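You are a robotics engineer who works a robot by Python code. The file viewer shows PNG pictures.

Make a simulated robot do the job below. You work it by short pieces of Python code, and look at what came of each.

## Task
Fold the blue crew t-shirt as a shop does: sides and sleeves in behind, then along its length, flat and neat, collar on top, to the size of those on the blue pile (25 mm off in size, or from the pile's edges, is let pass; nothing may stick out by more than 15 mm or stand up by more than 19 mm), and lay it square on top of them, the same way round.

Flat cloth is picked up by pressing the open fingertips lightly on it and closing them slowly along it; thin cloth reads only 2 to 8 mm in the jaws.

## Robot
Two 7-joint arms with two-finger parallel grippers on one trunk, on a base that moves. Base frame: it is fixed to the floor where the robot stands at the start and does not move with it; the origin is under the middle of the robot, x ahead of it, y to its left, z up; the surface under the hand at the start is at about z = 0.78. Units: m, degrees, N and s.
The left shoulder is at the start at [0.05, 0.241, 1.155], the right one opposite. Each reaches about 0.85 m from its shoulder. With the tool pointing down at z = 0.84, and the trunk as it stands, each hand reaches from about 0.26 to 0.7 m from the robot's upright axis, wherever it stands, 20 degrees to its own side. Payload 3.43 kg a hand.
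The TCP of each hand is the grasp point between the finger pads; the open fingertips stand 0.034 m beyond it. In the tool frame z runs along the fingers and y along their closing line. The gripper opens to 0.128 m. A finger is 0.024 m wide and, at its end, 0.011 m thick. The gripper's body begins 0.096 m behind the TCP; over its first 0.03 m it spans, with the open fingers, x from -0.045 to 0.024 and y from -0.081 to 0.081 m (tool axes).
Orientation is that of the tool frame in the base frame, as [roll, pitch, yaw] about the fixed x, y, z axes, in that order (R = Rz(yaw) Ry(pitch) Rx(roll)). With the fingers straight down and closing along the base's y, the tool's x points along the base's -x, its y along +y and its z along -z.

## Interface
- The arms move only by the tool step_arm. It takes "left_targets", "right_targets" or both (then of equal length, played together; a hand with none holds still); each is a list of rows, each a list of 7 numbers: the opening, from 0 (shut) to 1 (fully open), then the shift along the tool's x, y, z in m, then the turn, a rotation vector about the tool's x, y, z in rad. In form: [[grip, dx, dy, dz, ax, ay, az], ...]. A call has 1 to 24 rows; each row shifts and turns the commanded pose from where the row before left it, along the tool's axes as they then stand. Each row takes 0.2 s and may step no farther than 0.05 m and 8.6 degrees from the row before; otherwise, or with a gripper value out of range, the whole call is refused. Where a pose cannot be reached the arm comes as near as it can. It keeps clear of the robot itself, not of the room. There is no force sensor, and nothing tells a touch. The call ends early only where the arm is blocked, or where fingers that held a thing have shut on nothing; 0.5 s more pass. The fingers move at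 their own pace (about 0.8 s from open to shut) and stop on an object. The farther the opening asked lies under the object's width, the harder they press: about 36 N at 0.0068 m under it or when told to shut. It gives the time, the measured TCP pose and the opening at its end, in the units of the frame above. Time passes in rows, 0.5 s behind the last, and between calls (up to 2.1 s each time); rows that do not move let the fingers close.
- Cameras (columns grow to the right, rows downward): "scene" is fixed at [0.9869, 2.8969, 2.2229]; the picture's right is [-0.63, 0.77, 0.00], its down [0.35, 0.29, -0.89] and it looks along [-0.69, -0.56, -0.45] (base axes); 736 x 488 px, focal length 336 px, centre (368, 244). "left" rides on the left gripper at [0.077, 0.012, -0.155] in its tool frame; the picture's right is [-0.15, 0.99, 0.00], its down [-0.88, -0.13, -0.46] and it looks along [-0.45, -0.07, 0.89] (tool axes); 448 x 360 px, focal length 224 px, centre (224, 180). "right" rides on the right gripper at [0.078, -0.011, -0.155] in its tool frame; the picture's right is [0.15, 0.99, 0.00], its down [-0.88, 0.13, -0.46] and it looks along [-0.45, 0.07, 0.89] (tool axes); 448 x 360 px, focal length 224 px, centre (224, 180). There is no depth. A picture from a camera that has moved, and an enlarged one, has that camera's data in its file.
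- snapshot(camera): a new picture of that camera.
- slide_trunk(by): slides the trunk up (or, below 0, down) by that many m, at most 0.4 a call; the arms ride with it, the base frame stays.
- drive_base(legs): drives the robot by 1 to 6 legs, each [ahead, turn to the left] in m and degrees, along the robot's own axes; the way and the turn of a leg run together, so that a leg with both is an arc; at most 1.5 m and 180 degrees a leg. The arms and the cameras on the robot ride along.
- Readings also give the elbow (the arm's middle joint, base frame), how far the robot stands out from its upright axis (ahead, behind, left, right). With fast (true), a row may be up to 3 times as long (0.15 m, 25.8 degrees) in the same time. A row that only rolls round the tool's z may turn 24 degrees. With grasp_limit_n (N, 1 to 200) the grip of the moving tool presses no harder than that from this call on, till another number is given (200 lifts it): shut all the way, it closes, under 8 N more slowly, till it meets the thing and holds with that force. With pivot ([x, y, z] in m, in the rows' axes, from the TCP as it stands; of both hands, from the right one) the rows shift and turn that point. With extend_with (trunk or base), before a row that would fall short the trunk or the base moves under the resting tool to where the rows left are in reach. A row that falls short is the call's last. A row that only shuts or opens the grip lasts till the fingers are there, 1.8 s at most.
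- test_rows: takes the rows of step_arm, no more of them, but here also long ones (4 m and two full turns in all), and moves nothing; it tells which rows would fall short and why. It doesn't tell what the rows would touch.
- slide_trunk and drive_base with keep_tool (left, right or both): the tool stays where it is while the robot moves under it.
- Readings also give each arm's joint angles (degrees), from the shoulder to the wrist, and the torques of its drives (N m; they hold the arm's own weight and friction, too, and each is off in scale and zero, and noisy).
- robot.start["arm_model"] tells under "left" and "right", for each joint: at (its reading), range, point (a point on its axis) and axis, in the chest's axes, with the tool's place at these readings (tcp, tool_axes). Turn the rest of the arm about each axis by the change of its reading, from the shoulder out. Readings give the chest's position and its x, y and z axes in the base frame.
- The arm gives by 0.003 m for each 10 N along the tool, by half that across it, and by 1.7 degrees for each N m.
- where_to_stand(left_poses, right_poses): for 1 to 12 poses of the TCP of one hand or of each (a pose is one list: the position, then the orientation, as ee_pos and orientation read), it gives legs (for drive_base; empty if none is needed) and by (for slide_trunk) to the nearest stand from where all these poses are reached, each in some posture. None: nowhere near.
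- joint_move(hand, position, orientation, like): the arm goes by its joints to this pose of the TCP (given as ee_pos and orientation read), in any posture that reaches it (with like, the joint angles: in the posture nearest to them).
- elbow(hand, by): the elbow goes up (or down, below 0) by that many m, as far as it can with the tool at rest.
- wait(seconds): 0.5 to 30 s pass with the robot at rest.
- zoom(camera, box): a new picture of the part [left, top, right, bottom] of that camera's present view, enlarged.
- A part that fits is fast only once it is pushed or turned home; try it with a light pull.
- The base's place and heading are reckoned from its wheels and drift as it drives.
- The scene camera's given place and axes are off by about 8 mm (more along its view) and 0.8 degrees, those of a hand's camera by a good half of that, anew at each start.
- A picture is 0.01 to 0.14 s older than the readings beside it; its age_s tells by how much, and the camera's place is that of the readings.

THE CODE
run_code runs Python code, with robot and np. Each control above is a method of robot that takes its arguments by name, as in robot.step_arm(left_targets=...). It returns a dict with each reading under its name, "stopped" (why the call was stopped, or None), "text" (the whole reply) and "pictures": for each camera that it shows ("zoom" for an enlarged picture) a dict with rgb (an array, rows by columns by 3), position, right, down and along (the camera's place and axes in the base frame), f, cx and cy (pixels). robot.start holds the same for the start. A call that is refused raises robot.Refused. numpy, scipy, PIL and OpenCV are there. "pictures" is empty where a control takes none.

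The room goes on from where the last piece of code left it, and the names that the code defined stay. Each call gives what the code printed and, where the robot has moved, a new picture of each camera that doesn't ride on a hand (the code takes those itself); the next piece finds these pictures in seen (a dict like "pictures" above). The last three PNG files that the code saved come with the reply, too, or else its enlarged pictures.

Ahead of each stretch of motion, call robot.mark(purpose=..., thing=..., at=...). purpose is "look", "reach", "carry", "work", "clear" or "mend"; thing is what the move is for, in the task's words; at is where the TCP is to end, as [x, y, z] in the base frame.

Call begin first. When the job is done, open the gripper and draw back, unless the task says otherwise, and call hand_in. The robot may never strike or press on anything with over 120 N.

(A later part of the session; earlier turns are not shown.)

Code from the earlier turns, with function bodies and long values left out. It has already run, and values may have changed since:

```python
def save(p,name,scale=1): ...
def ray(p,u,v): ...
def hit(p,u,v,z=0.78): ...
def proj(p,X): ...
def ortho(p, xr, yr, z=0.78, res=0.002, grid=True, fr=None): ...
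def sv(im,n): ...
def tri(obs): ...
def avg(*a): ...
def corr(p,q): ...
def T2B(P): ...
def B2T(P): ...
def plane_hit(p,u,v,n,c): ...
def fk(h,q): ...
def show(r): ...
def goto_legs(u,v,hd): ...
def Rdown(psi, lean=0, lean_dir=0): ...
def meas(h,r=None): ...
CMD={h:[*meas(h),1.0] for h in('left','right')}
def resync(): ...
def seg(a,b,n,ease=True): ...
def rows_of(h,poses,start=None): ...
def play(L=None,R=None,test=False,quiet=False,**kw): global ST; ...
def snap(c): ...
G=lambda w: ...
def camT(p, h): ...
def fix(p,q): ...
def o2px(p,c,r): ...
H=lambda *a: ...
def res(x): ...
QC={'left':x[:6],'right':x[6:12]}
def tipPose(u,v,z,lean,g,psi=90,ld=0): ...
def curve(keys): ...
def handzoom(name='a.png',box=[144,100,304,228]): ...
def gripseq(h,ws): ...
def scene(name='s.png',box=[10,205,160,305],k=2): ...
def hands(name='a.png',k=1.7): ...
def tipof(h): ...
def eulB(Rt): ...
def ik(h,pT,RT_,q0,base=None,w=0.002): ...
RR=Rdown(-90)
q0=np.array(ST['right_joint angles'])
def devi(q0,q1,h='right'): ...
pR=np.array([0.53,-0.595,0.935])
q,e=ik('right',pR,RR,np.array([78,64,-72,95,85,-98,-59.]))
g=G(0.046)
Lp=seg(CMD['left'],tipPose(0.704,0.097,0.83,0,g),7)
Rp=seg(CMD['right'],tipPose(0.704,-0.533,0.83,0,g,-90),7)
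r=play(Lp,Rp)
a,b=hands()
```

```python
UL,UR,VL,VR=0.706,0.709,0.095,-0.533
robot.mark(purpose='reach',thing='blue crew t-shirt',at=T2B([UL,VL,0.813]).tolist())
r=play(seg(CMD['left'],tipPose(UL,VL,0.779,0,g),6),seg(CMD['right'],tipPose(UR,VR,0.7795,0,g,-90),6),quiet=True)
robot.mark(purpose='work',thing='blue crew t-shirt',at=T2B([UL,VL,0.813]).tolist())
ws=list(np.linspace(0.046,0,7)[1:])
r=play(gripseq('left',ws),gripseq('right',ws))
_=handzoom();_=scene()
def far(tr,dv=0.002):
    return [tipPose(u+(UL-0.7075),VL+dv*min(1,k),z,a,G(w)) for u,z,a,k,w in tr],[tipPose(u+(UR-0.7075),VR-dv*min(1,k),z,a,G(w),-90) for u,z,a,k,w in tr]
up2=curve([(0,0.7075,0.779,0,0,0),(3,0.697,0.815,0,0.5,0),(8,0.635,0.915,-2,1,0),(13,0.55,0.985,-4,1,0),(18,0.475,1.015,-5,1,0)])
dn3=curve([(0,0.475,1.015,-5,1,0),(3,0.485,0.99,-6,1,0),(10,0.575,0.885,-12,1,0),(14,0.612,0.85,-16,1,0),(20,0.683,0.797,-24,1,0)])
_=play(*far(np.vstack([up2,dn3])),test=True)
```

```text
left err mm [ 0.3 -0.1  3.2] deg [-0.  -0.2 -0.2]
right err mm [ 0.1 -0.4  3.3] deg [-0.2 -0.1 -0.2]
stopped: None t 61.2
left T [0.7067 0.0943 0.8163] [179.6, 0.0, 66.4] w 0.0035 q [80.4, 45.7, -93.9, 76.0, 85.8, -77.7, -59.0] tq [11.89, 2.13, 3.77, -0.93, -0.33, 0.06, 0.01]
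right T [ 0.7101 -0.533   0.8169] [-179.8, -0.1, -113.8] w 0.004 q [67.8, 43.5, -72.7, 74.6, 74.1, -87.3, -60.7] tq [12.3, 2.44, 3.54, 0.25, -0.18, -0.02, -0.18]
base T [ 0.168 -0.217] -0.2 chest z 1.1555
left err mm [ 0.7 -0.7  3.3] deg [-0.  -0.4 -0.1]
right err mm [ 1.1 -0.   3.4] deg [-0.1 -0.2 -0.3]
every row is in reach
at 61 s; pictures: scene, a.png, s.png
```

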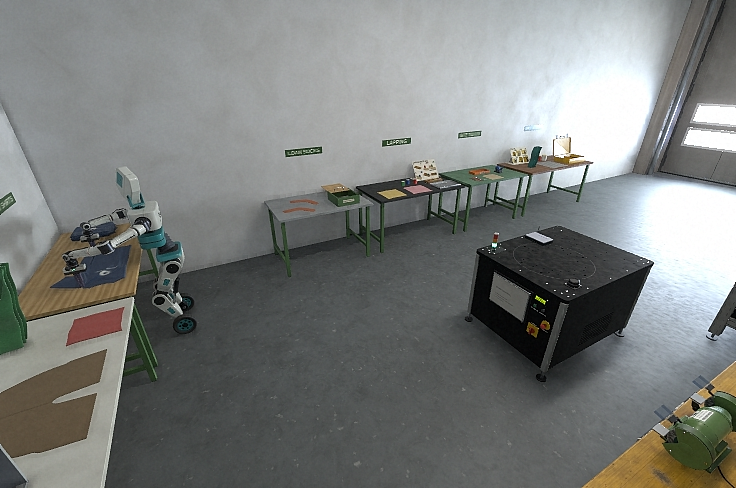

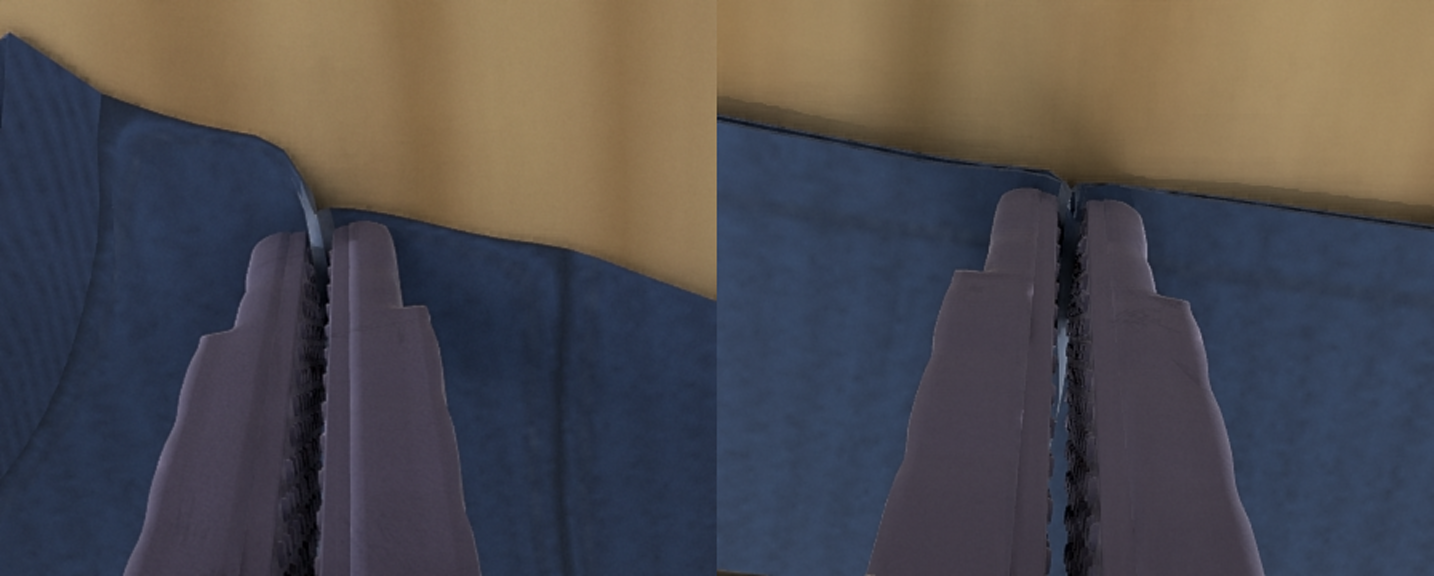

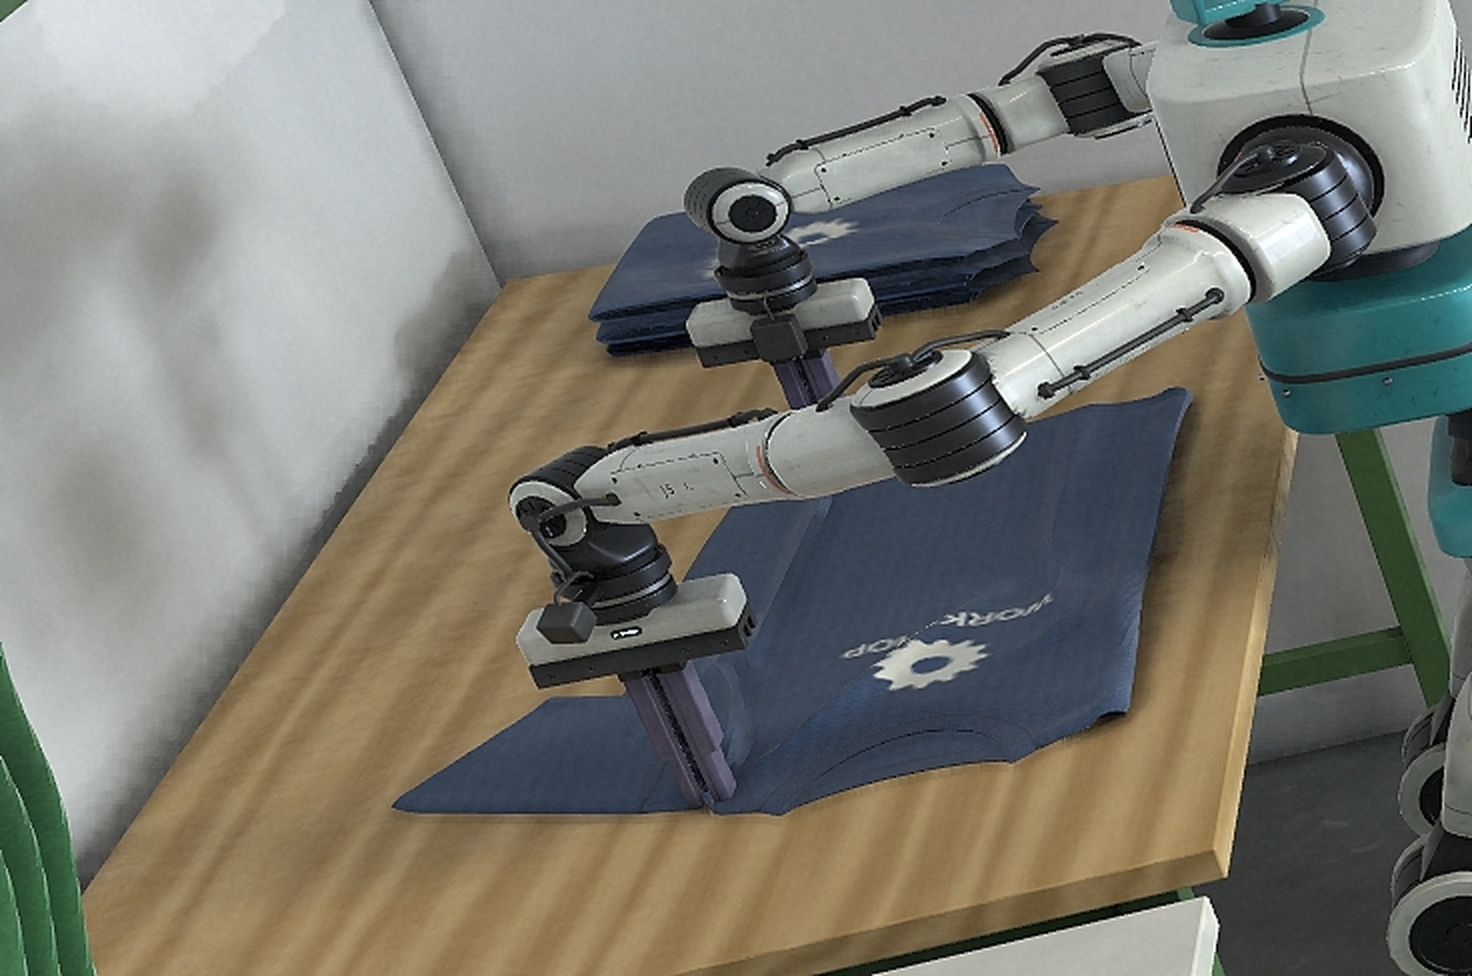

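```python
up2=curve([(0,0.7075,0.779,0,0,0),(3,0.697,0.815,0,0.5,0),(8,0.643,0.922,-2,1,0),(13,0.565,0.99,-4,1,0),(18,0.485,1.018,-5,1,0)])
Lp,Rp=far(up2)
robot.mark(purpose='work',thing='blue crew t-shirt',at=T2B(Lp[-1][0]).tolist())
r=play(Lp,Rp)
a,b=hands();S6=scene(box=[70,225,150,295])
```

```text
stopped: None t 65.3
left T [0.4873 0.0968 1.0514] [-175.2, 0.0, 66.4] w 0.0035 q [106.3, 73.2, -81.0, 122.8, 112.1, -110.6, -35.8] tq [7.71, -2.27, 4.25, -2.89, -0.01, -0.25, 0.02]
right T [ 0.4897 -0.5347  1.0517] [175.2, 0.1, -113.8] w 0.004 q [97.2, 71.7, -70.8, 122.3, 110.9, -113.1, -34.1] tq [7.89, -0.67, 4.42, -2.01, 0.09, -0.24, -0.18]
base T [ 0.168 -0.217] -0.2 chest z 1.1558
left err mm [ 0.8 -0.2 -0.5] deg [-0.  -0.2 -0.1]
right err mm [ 0.3  0.3 -0.2] deg [ 0.1 -0.2 -0.3]
at 66 s; pictures: scene, a.png, s.png
```

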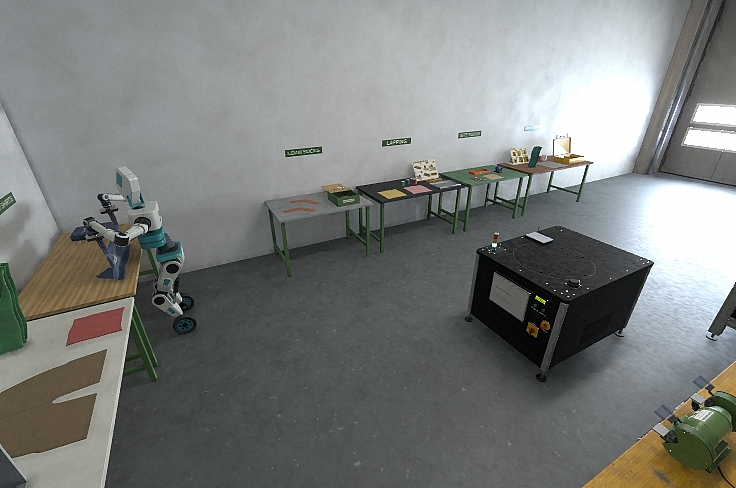

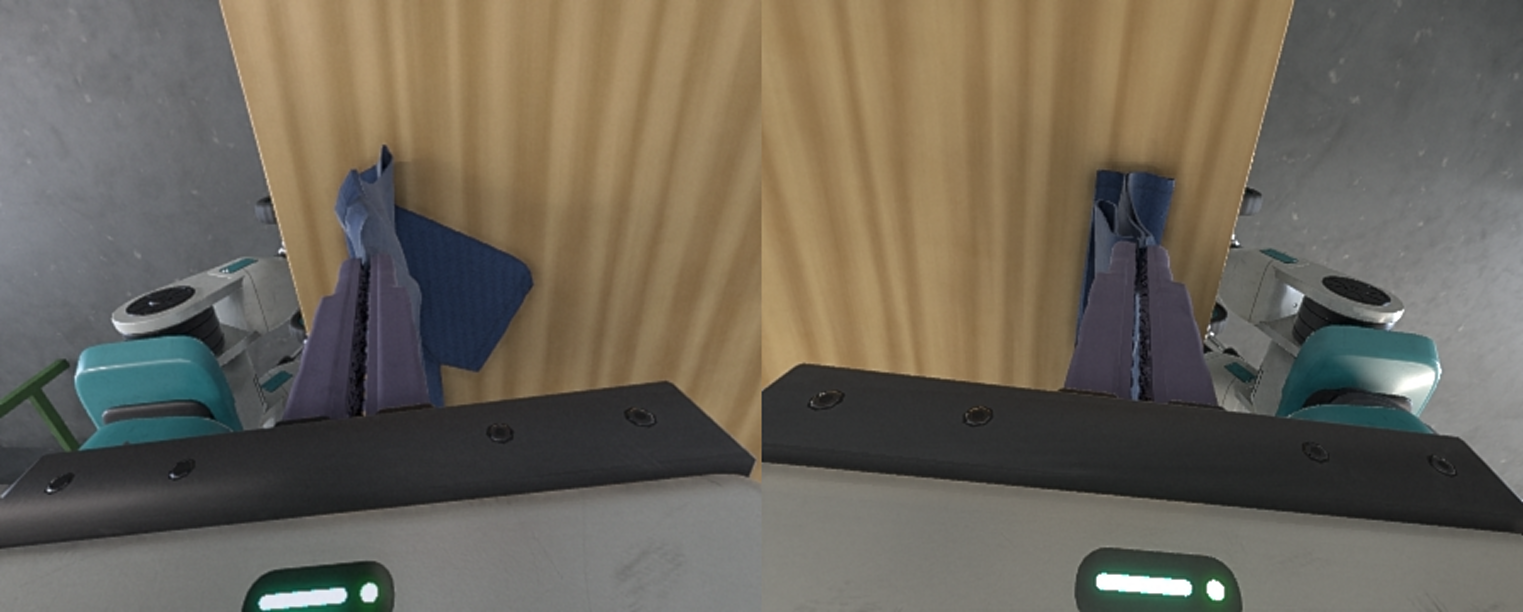

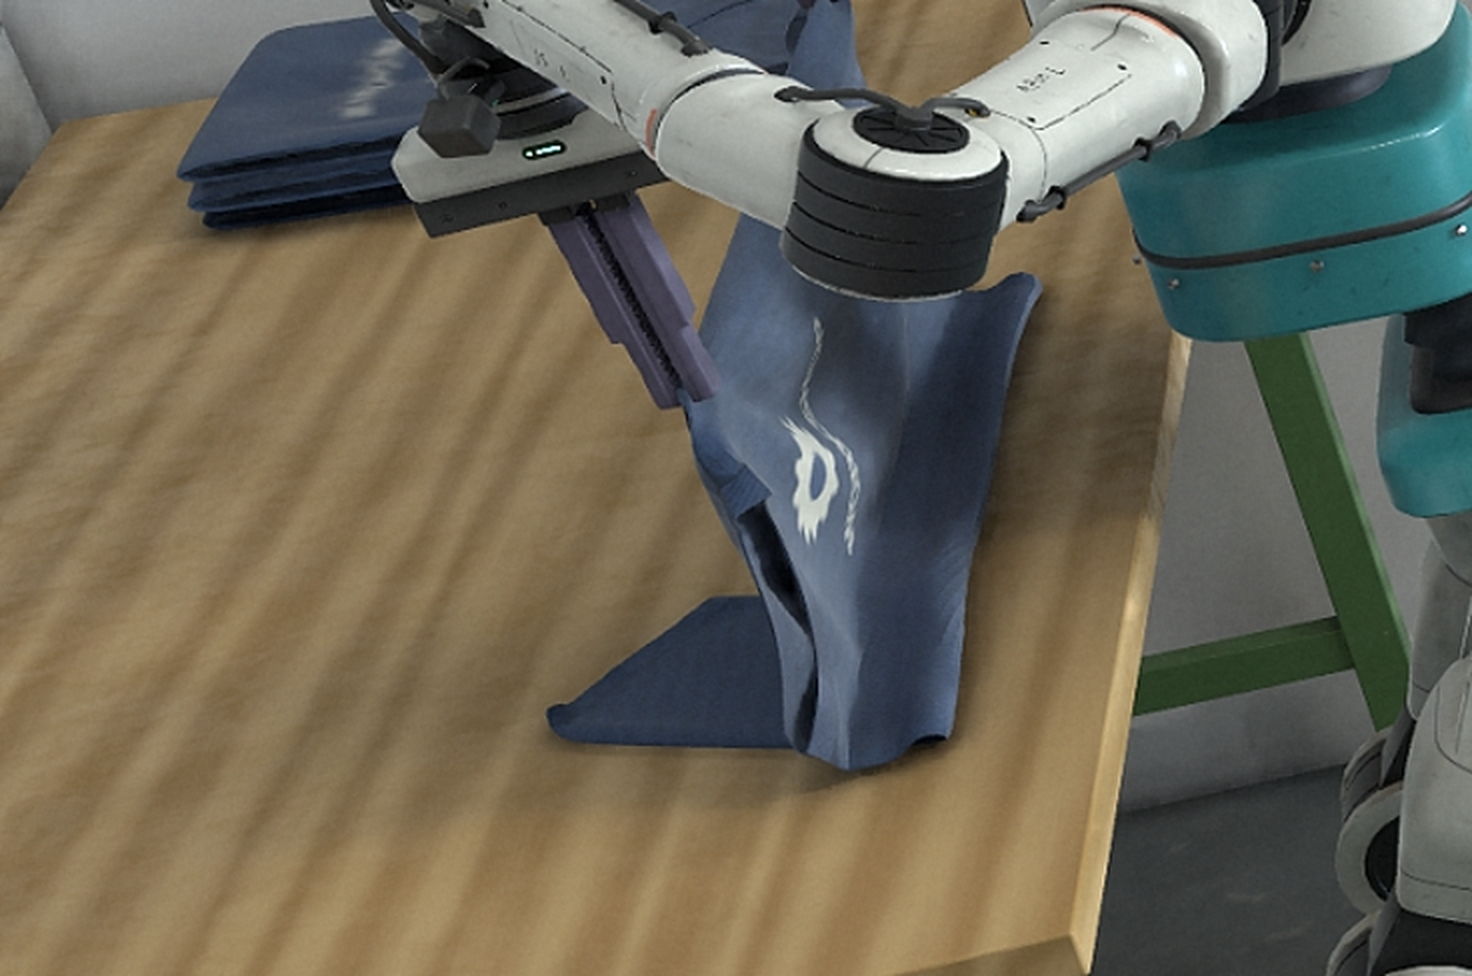

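```python
zl6=robot.zoom(camera='left',box=[170,75,330,225])['pictures']['zoom'];save(zl6,'a.png',2.5)
zr6=robot.zoom(camera='right',box=[170,85,270,175])['pictures']['zoom'];save(zr6,'b.png',2.5)
ZR=fix(zr6,QC['right']);ZL=fix(zl6,QC['left'])
```

```text
at 67 s; pictures: a.png, b.png
```

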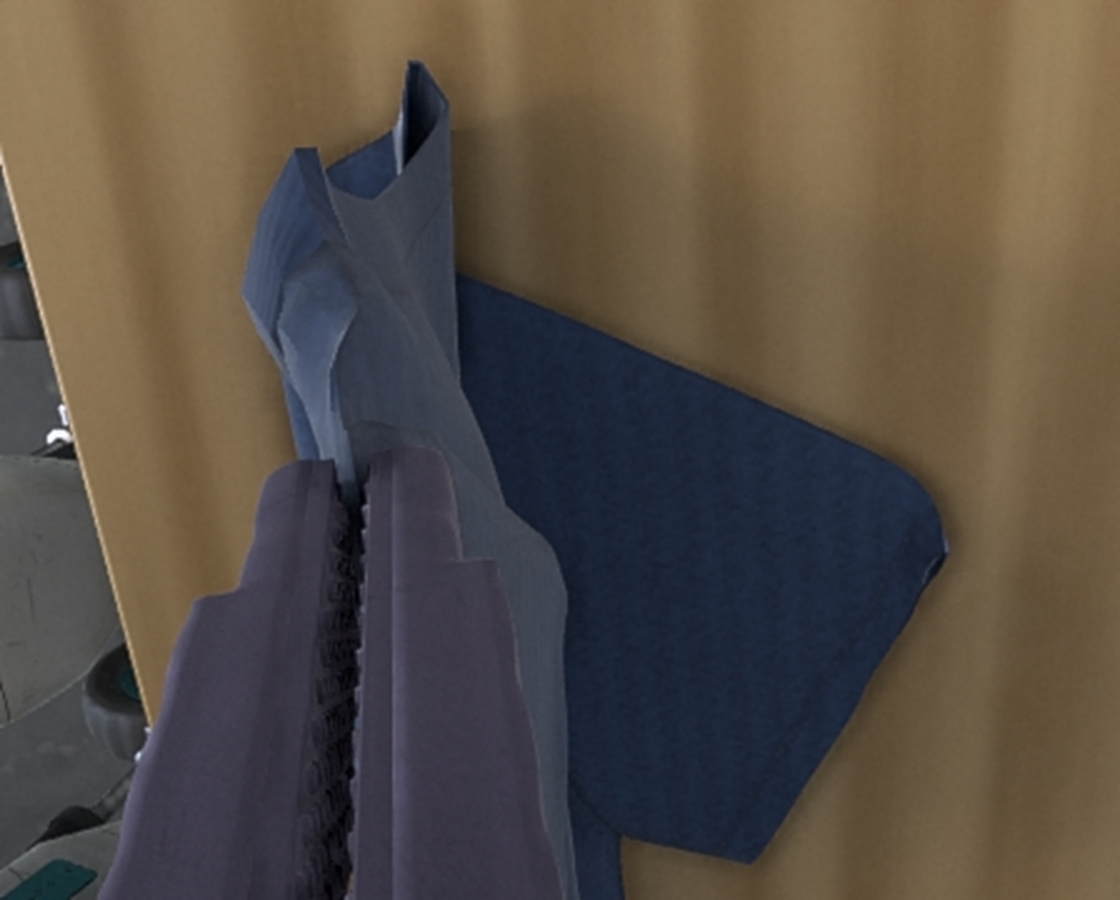

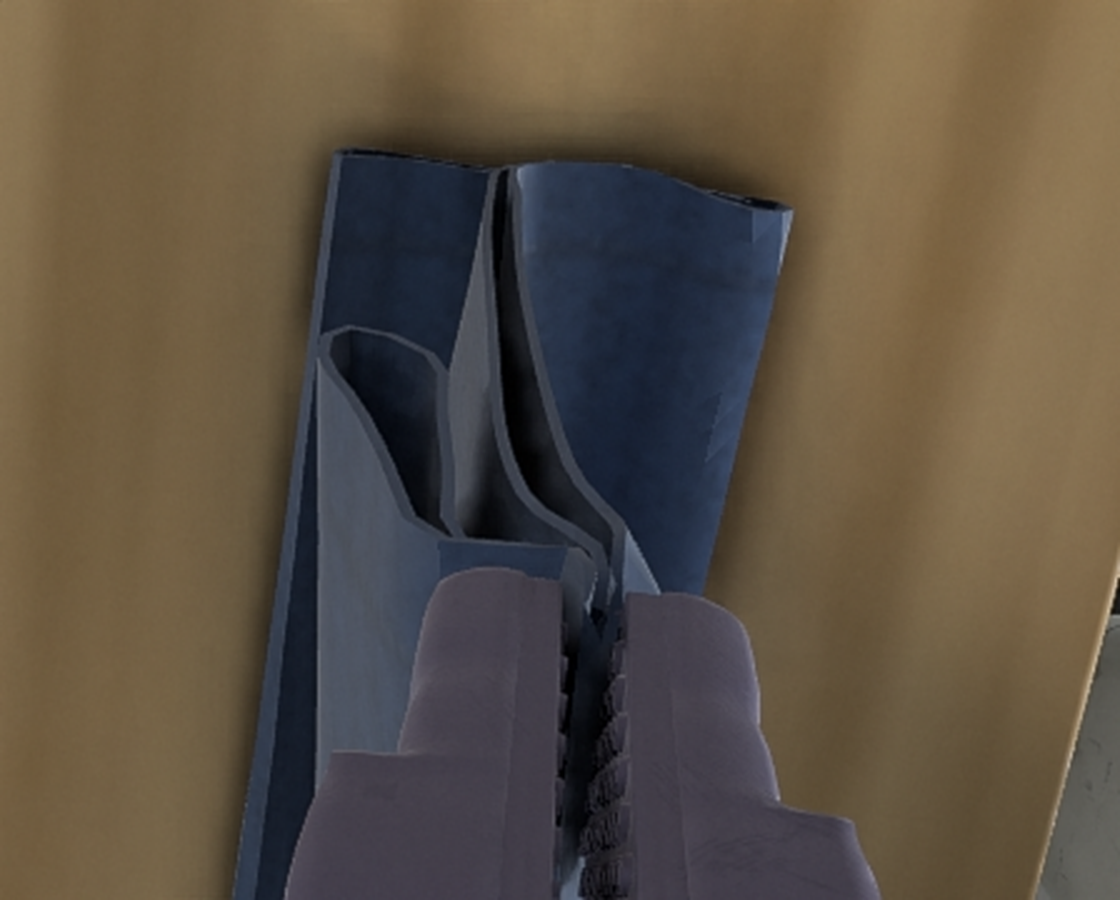

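```python
for px in[(510,510),(550,545),(567,590),(568,700),(575,850)]:
    print(px,[np.round(B2T(plane_hit(ZL,px[0]/2.5,px[1]/2.5,[0,0,1],zz)),3) for zz in(0.79,0.81,0.85)])
print('sleeve1',[np.round(B2T(hit(ZL,px[0]/2.5,px[1]/2.5,0.785)),3) for px in[(947,550),(752,862),(622,837),(457,272)]])
for n,px in [('flap1 edge',(337,152)),('bend',(495,172)),('crease',(792,210)),('flap2 edge',(345,328)),('flap2 mid',(445,375)),('flap2 top',(445,535)),('body',(500,450)),('body2',(575,465))]:
    print(n,np.round(B2T(plane_hit(ZR,px[0]/2.5,px[1]/2.5,T2B([0,1,0]),-0.551)),3))
```

```text
(510, 510) [array([0.495, 0.006, 0.79 ]), array([0.495, 0.015, 0.81 ]), array([0.497, 0.031, 0.85 ])]
(550, 545) [array([ 0.506, -0.007,  0.79 ]), array([0.507, 0.001, 0.81 ]), array([0.508, 0.019, 0.85 ])]
(567, 590) [array([ 0.511, -0.025,  0.79 ]), array([ 0.511, -0.015,  0.81 ]), array([0.511, 0.004, 0.85 ])]
(568, 700) [array([ 0.507, -0.068,  0.79 ]), array([ 0.507, -0.056,  0.81 ]), array([ 0.508, -0.033,  0.85 ])]
(575, 850) [array([ 0.504, -0.133,  0.79 ]), array([ 0.505, -0.118,  0.81 ]), array([ 0.506, -0.088,  0.85 ])]
sleeve1 [array([ 0.636, -0.026,  0.785]), array([ 0.57 , -0.148,  0.785]), array([ 0.522, -0.132,  0.785]), array([0.487, 0.085, 0.785])]
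flap1 edge [ 0.513 -0.551  0.824]
bend [ 0.488 -0.551  0.822]
crease [ 0.437 -0.551  0.819]
flap2 edge [ 0.51  -0.551  0.946]
flap2 mid [ 0.499 -0.551  0.962]
flap2 top [ 0.501 -0.551  1.018]
body [ 0.495 -0.551  0.989]
body2 [ 0.487 -0.551  0.991]
at 67 s; pictures: none, as the robot has not moved
```

```python
dn3=curve([(0,0.485,1.018,-5,1,0),(3,0.46,1.02,-1,1,0),(6,0.462,0.994,-4,1,0),(10,0.503,0.947,-11,1,0),(15,0.562,0.885,-18,1,0),(18,0.597,0.853,-21,1,0),(23,0.668,0.812,-21,1,0),(26,0.704,0.797,-19,1,0)])
Lp,Rp=far(dn3)
t=play(Lp,Rp,test=True)
if 'every row' in t['text']:
    robot.mark(purpose='work',thing='blue crew t-shirt',at=T2B(Lp[-1][0]).tolist())
    r=play(Lp[:16],Rp[:16])
    a,b=hands();S6=scene(box=[70,225,150,295])
    zr6=robot.zoom(camera='right',box=[150,85,330,205])['pictures']['zoom'];save(zr6,'b.png',2.5)
```

```text
every row is in reach
stopped: None t 70.4
left T [0.5835 0.0972 0.9056] [-160.6, -0.1, 66.3] w 0.0035 q [89.0, 54.8, -93.4, 92.1, 101.0, -101.2, -52.0] tq [13.31, 0.8, 5.49, -0.91, -0.09, -0.26, 0.09]
right T [ 0.587  -0.5352  0.9058] [160.7, -0.1, -113.6] w 0.004 q [82.1, 53.8, -83.7, 91.2, 97.2, -105.4, -51.2] tq [12.69, 1.55, 5.51, 0.32, 0.06, -0.25, -0.08]
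base T [ 0.168 -0.217] -0.2 chest z 1.1551
left err mm [ 0.3  0.2 -0.2] deg [ 0.1  0.1 -0.2]
right err mm [ 0.8 -0.2 -0. ] deg [-0.1  0.  -0.1]
at 71 s; pictures: scene, a.png, s.png, b.png
```

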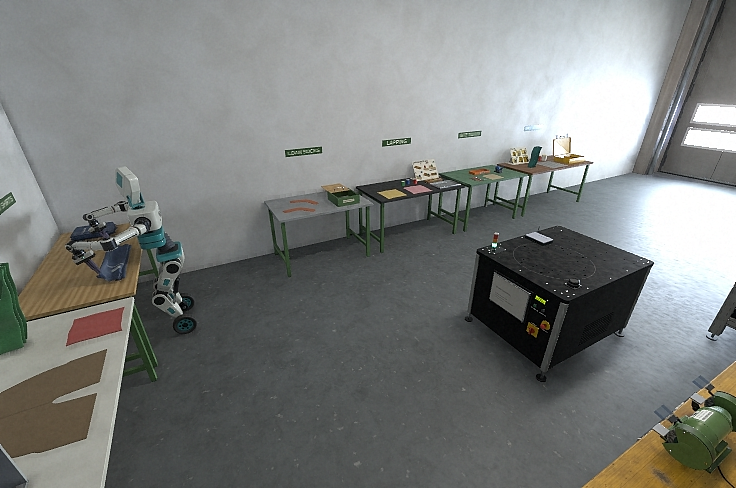

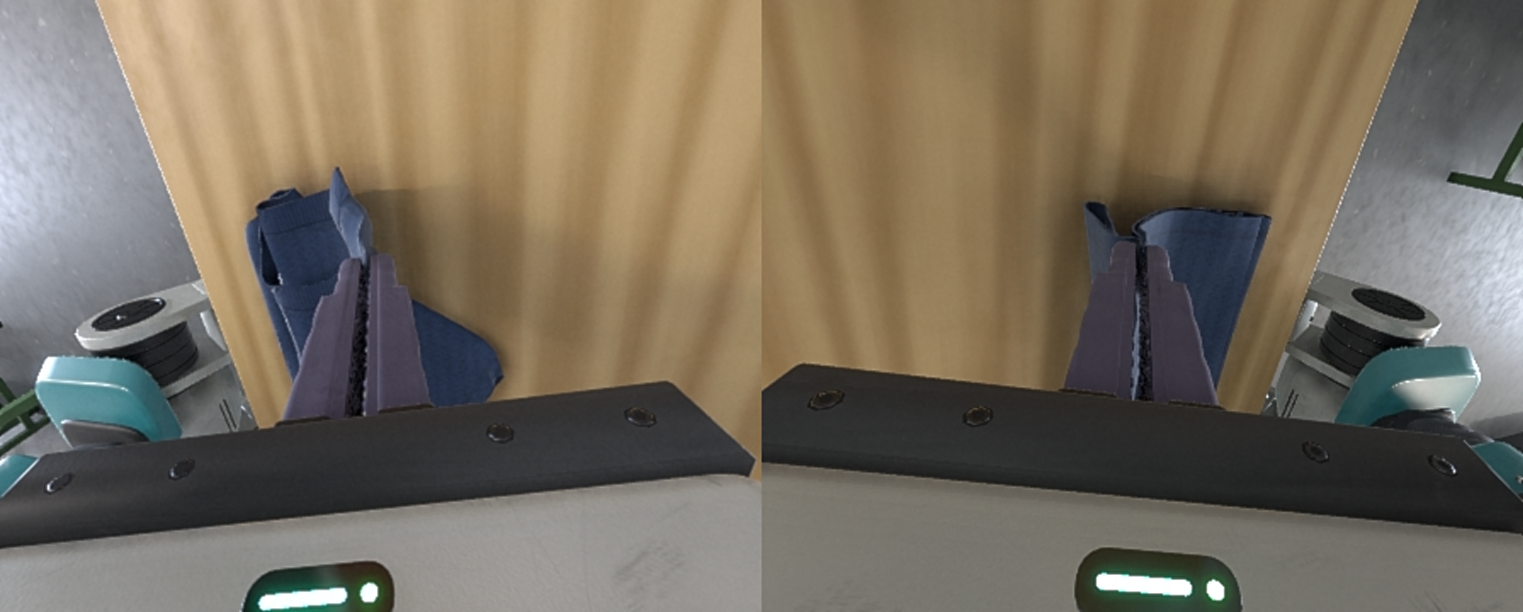

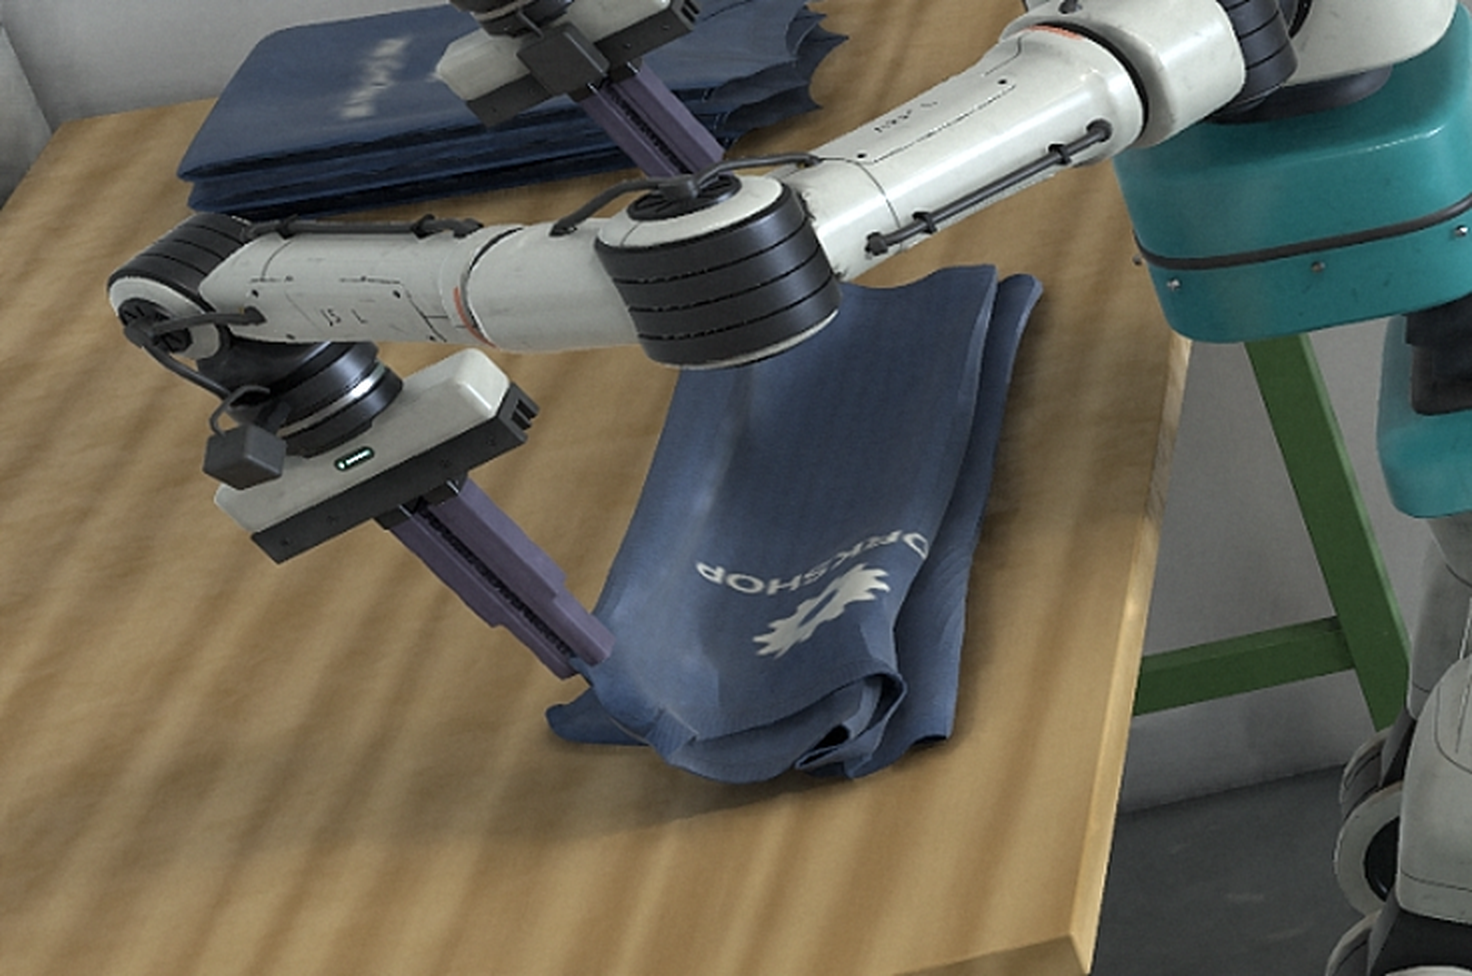

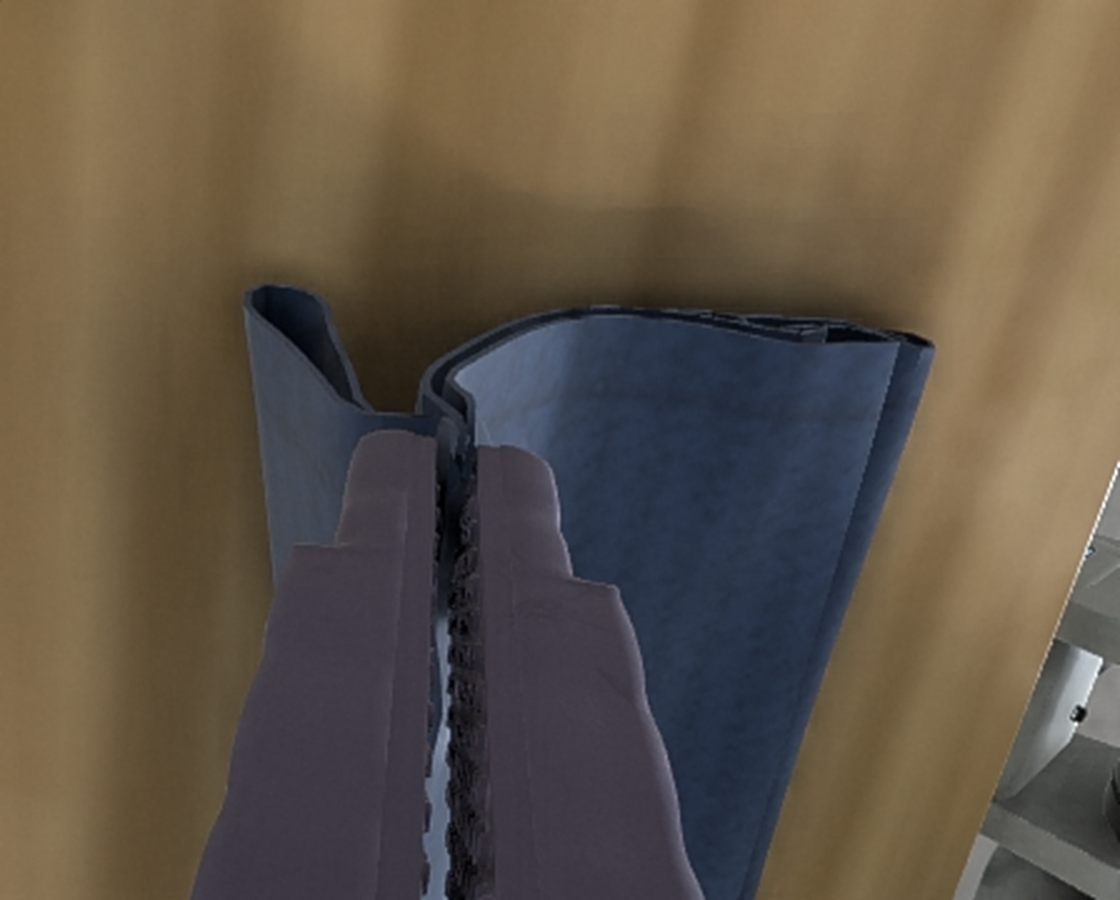

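```python
c0=dn3[15];print(c0)
dn4=curve([(0,*c0),(3,0.595,0.854,-21,1,0),(8,0.648,0.838,-21,1,0),(12,0.688,0.819,-20,1,0),(16,0.707,0.80,-18,1,0)])
Lp,Rp=far(dn4)
t=play(Lp,Rp,test=True)
if 'every row' in t['text']:
    r=play(Lp,Rp)
    a,b=hands();S6=scene(box=[70,225,150,295])
    zr6=robot.zoom(camera='right',box=[170,75,400,225])['pictures']['zoom'];save(zr6,'b.png',3)
```

```text
[  0.57346279   0.8737216  -19.2891933    1.           0.        ]
every row is in reach
stopped: None t 74.6
left T [0.7168 0.0968 0.8322] [-162.0, -0.1, 66.4] w 0.0035 q [81.8, 27.4, -94.8, 40.6, 95.8, -96.4, -76.8] tq [17.55, 0.81, 2.95, -1.64, -0.23, -0.21, 0.01]
right T [ 0.7193 -0.5354  0.8323] [162.2, -0.1, -113.6] w 0.004 q [79.2, 26.4, -86.8, 39.3, 89.0, -98.8, -77.0] tq [17.33, 0.89, 3.23, 0.48, -0.08, -0.29, -0.05]
base T [ 0.168 -0.217] -0.2 chest z 1.1556
left err mm [ 0.7 -0.2 -0.1] deg [ 0.1 -0.  -0.1]
right err mm [ 0.2 -0.4 -0. ] deg [-0.1 -0.2 -0.1]
at 75 s; pictures: scene, a.png, s.png, b.png
```

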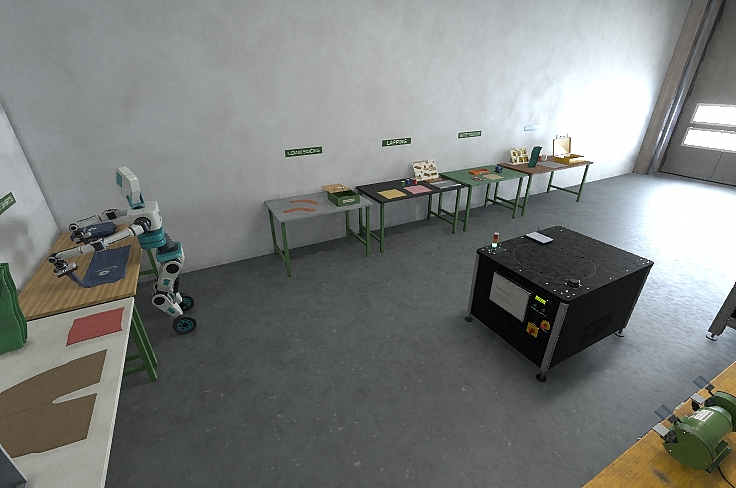

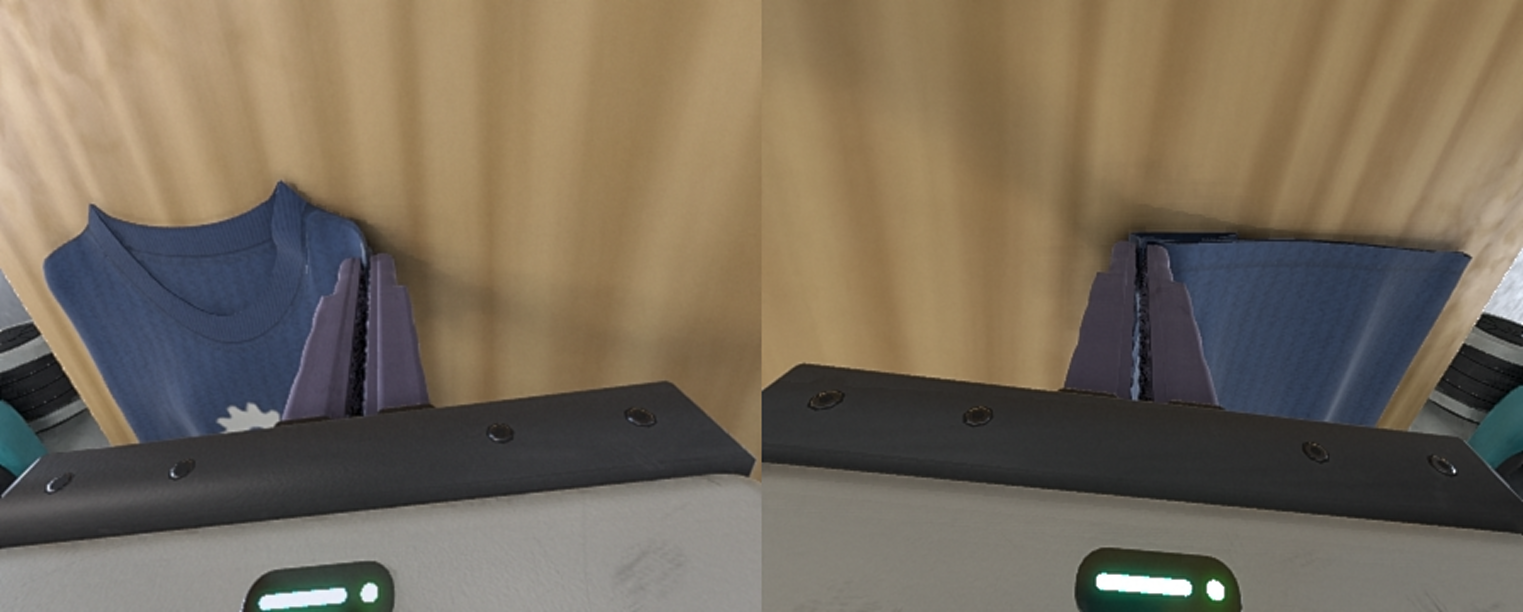

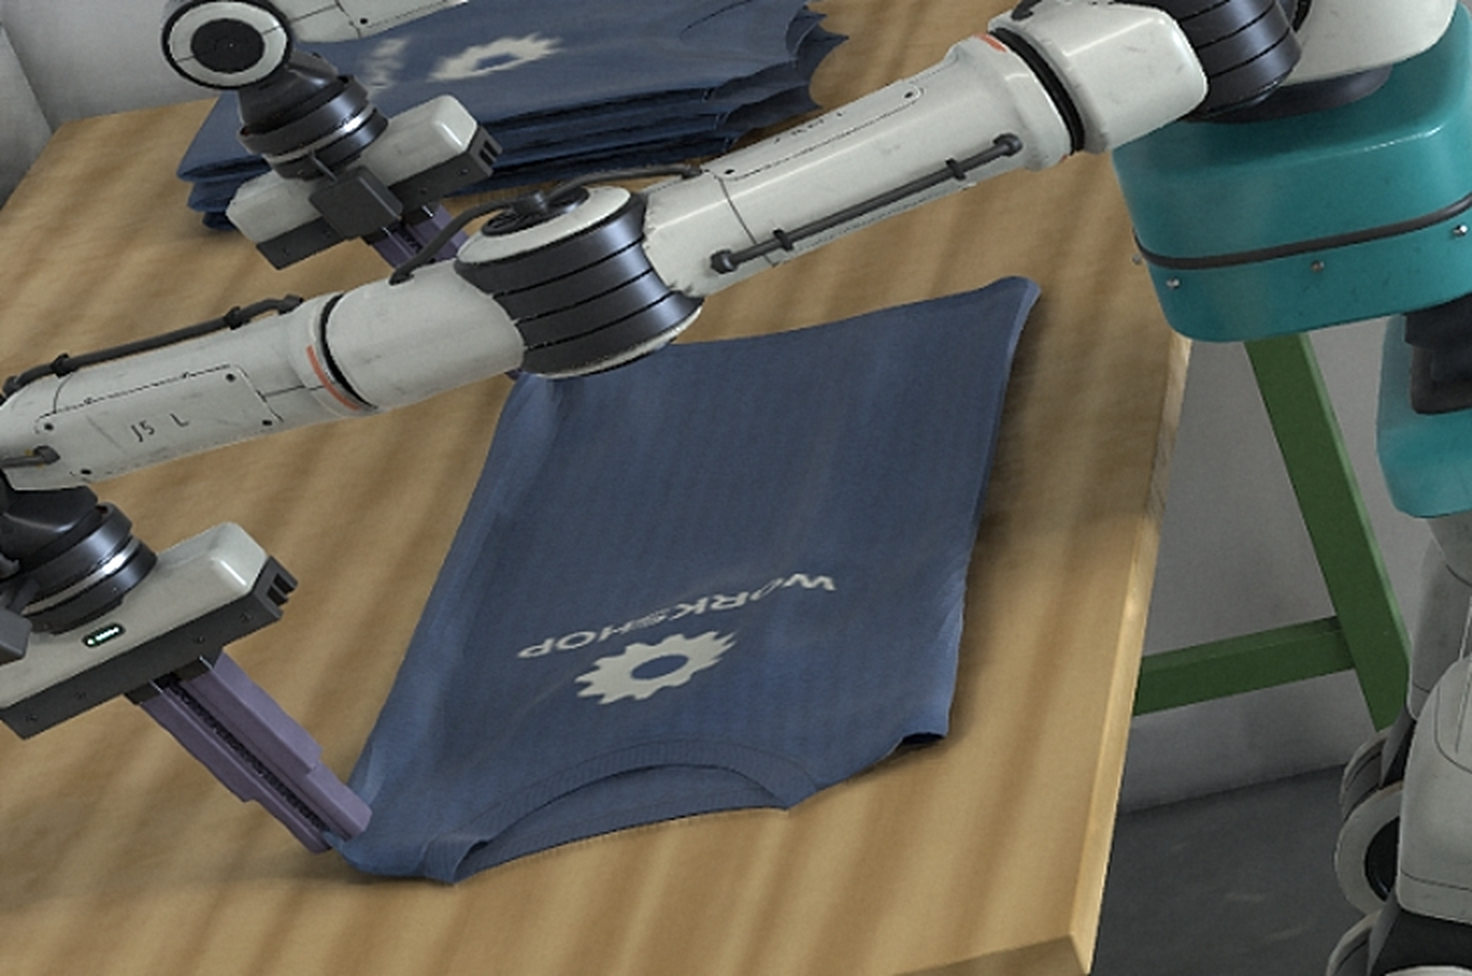

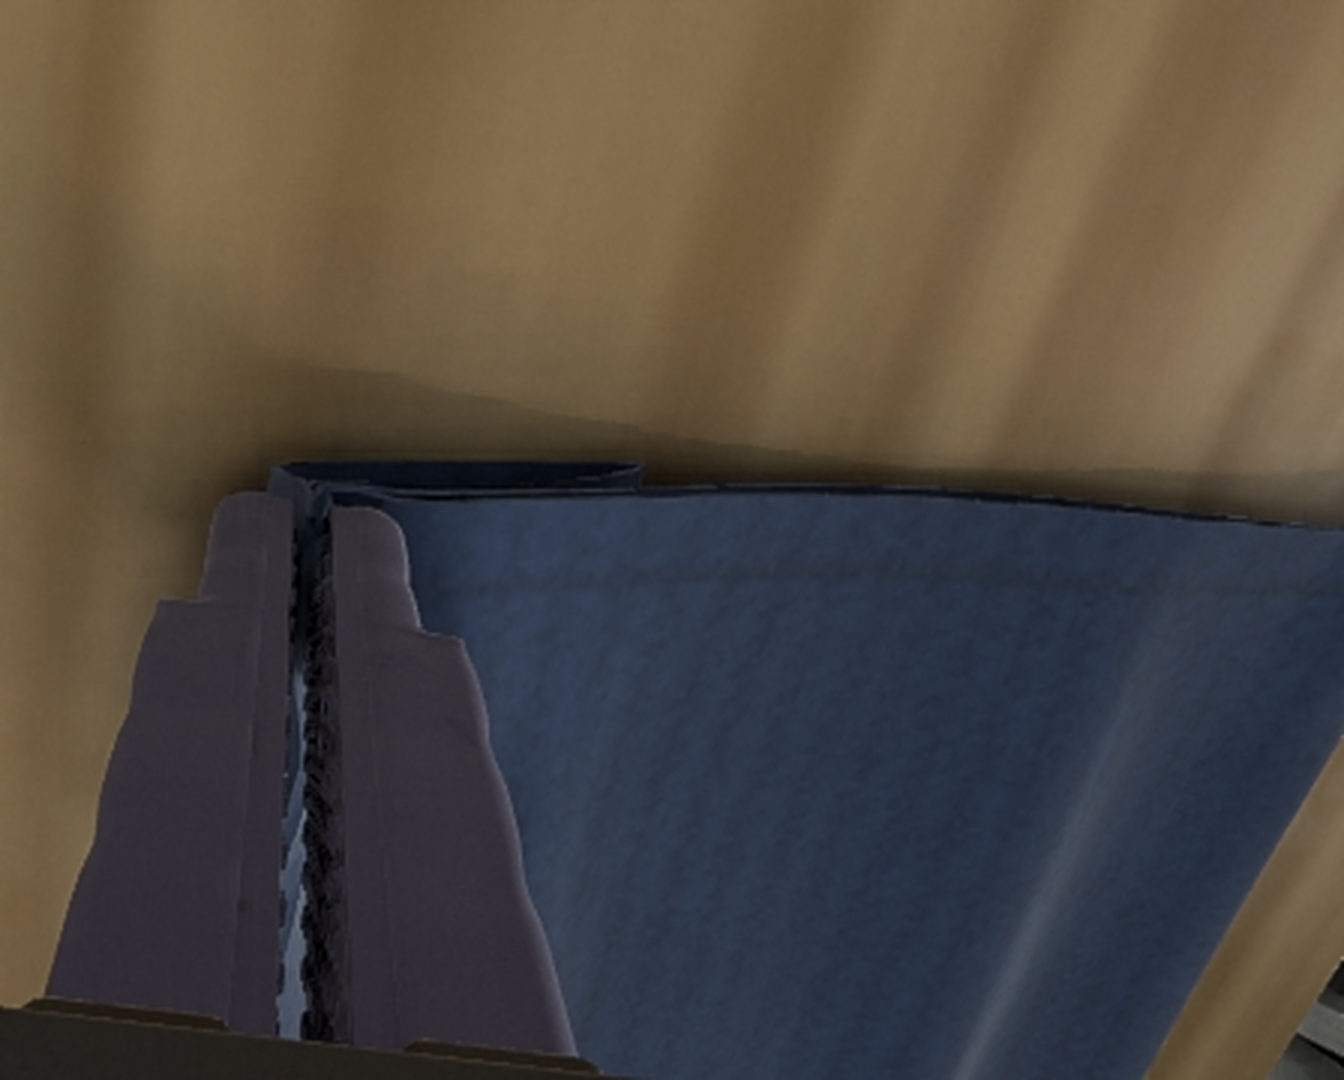

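```python
rel=curve([(0,0.707,0.80,-18,1,0.0),(1,0.711,0.798,-17,1,0.02),(3,0.718,0.798,-13,1,0.022),(5,0.727,0.803,-9,1,0.024),(8,0.732,0.835,-3,1,0.028),(11,0.71,0.885,0,1,0.04)])
rel[0,4]=0.02
Lp,Rp=far(rel)
Lm=tipPose(0.68,0.02,0.96,4,G(0.06),60);Rm_=tipPose(0.60,-0.45,0.96,0,G(0.06),-120)
Lp+=seg(Lp[-1],Lm,5,False);Rp+=seg(Rp[-1],Rm_,5,False)
t=play(Lp,Rp,test=True)
if 'every row' in t['text']:
    robot.mark(purpose='clear',thing='blue crew t-shirt',at=T2B(Lp[-1][0]).tolist())
    r=play(Lp,Rp)
    a,b=hands();S6=scene(box=[70,225,150,295])
    sv(np.vstack([ortho(p,(0.35,0.85),(-0.65,0.25),z=0.79,res=0.001,fr=T2B) for p in(a,b)]),'b.png')
```

```text
every row is in reach
stopped: None t 78.6
left T [0.6779 0.02   0.9947] [176.5, -2.0, 36.3] w 0.0594 q [100.0, 45.3, -90.4, 92.5, 94.4, -93.7, -72.9] tq [13.81, -0.13, 5.94, -1.64, -0.06, 0.25, 0.06]
right T [ 0.5998 -0.4506  0.9944] [-179.8, 0.0, -143.7] w 0.0598 q [93.8, 50.7, -80.5, 108.1, 96.1, -101.1, -1.7] tq [12.47, -0.16, 4.99, -0.98, 0.13, -0.04, -0.15]
base T [ 0.168 -0.217] -0.2 chest z 1.1536
left err mm [0.3 0.  0.8] deg [-0.  -0.  -0.2]
right err mm [-0.2 -0.6  0.4] deg [-0.1 -0.2 -0.2]
at 79 s; pictures: scene, a.png, s.png, b.png
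```

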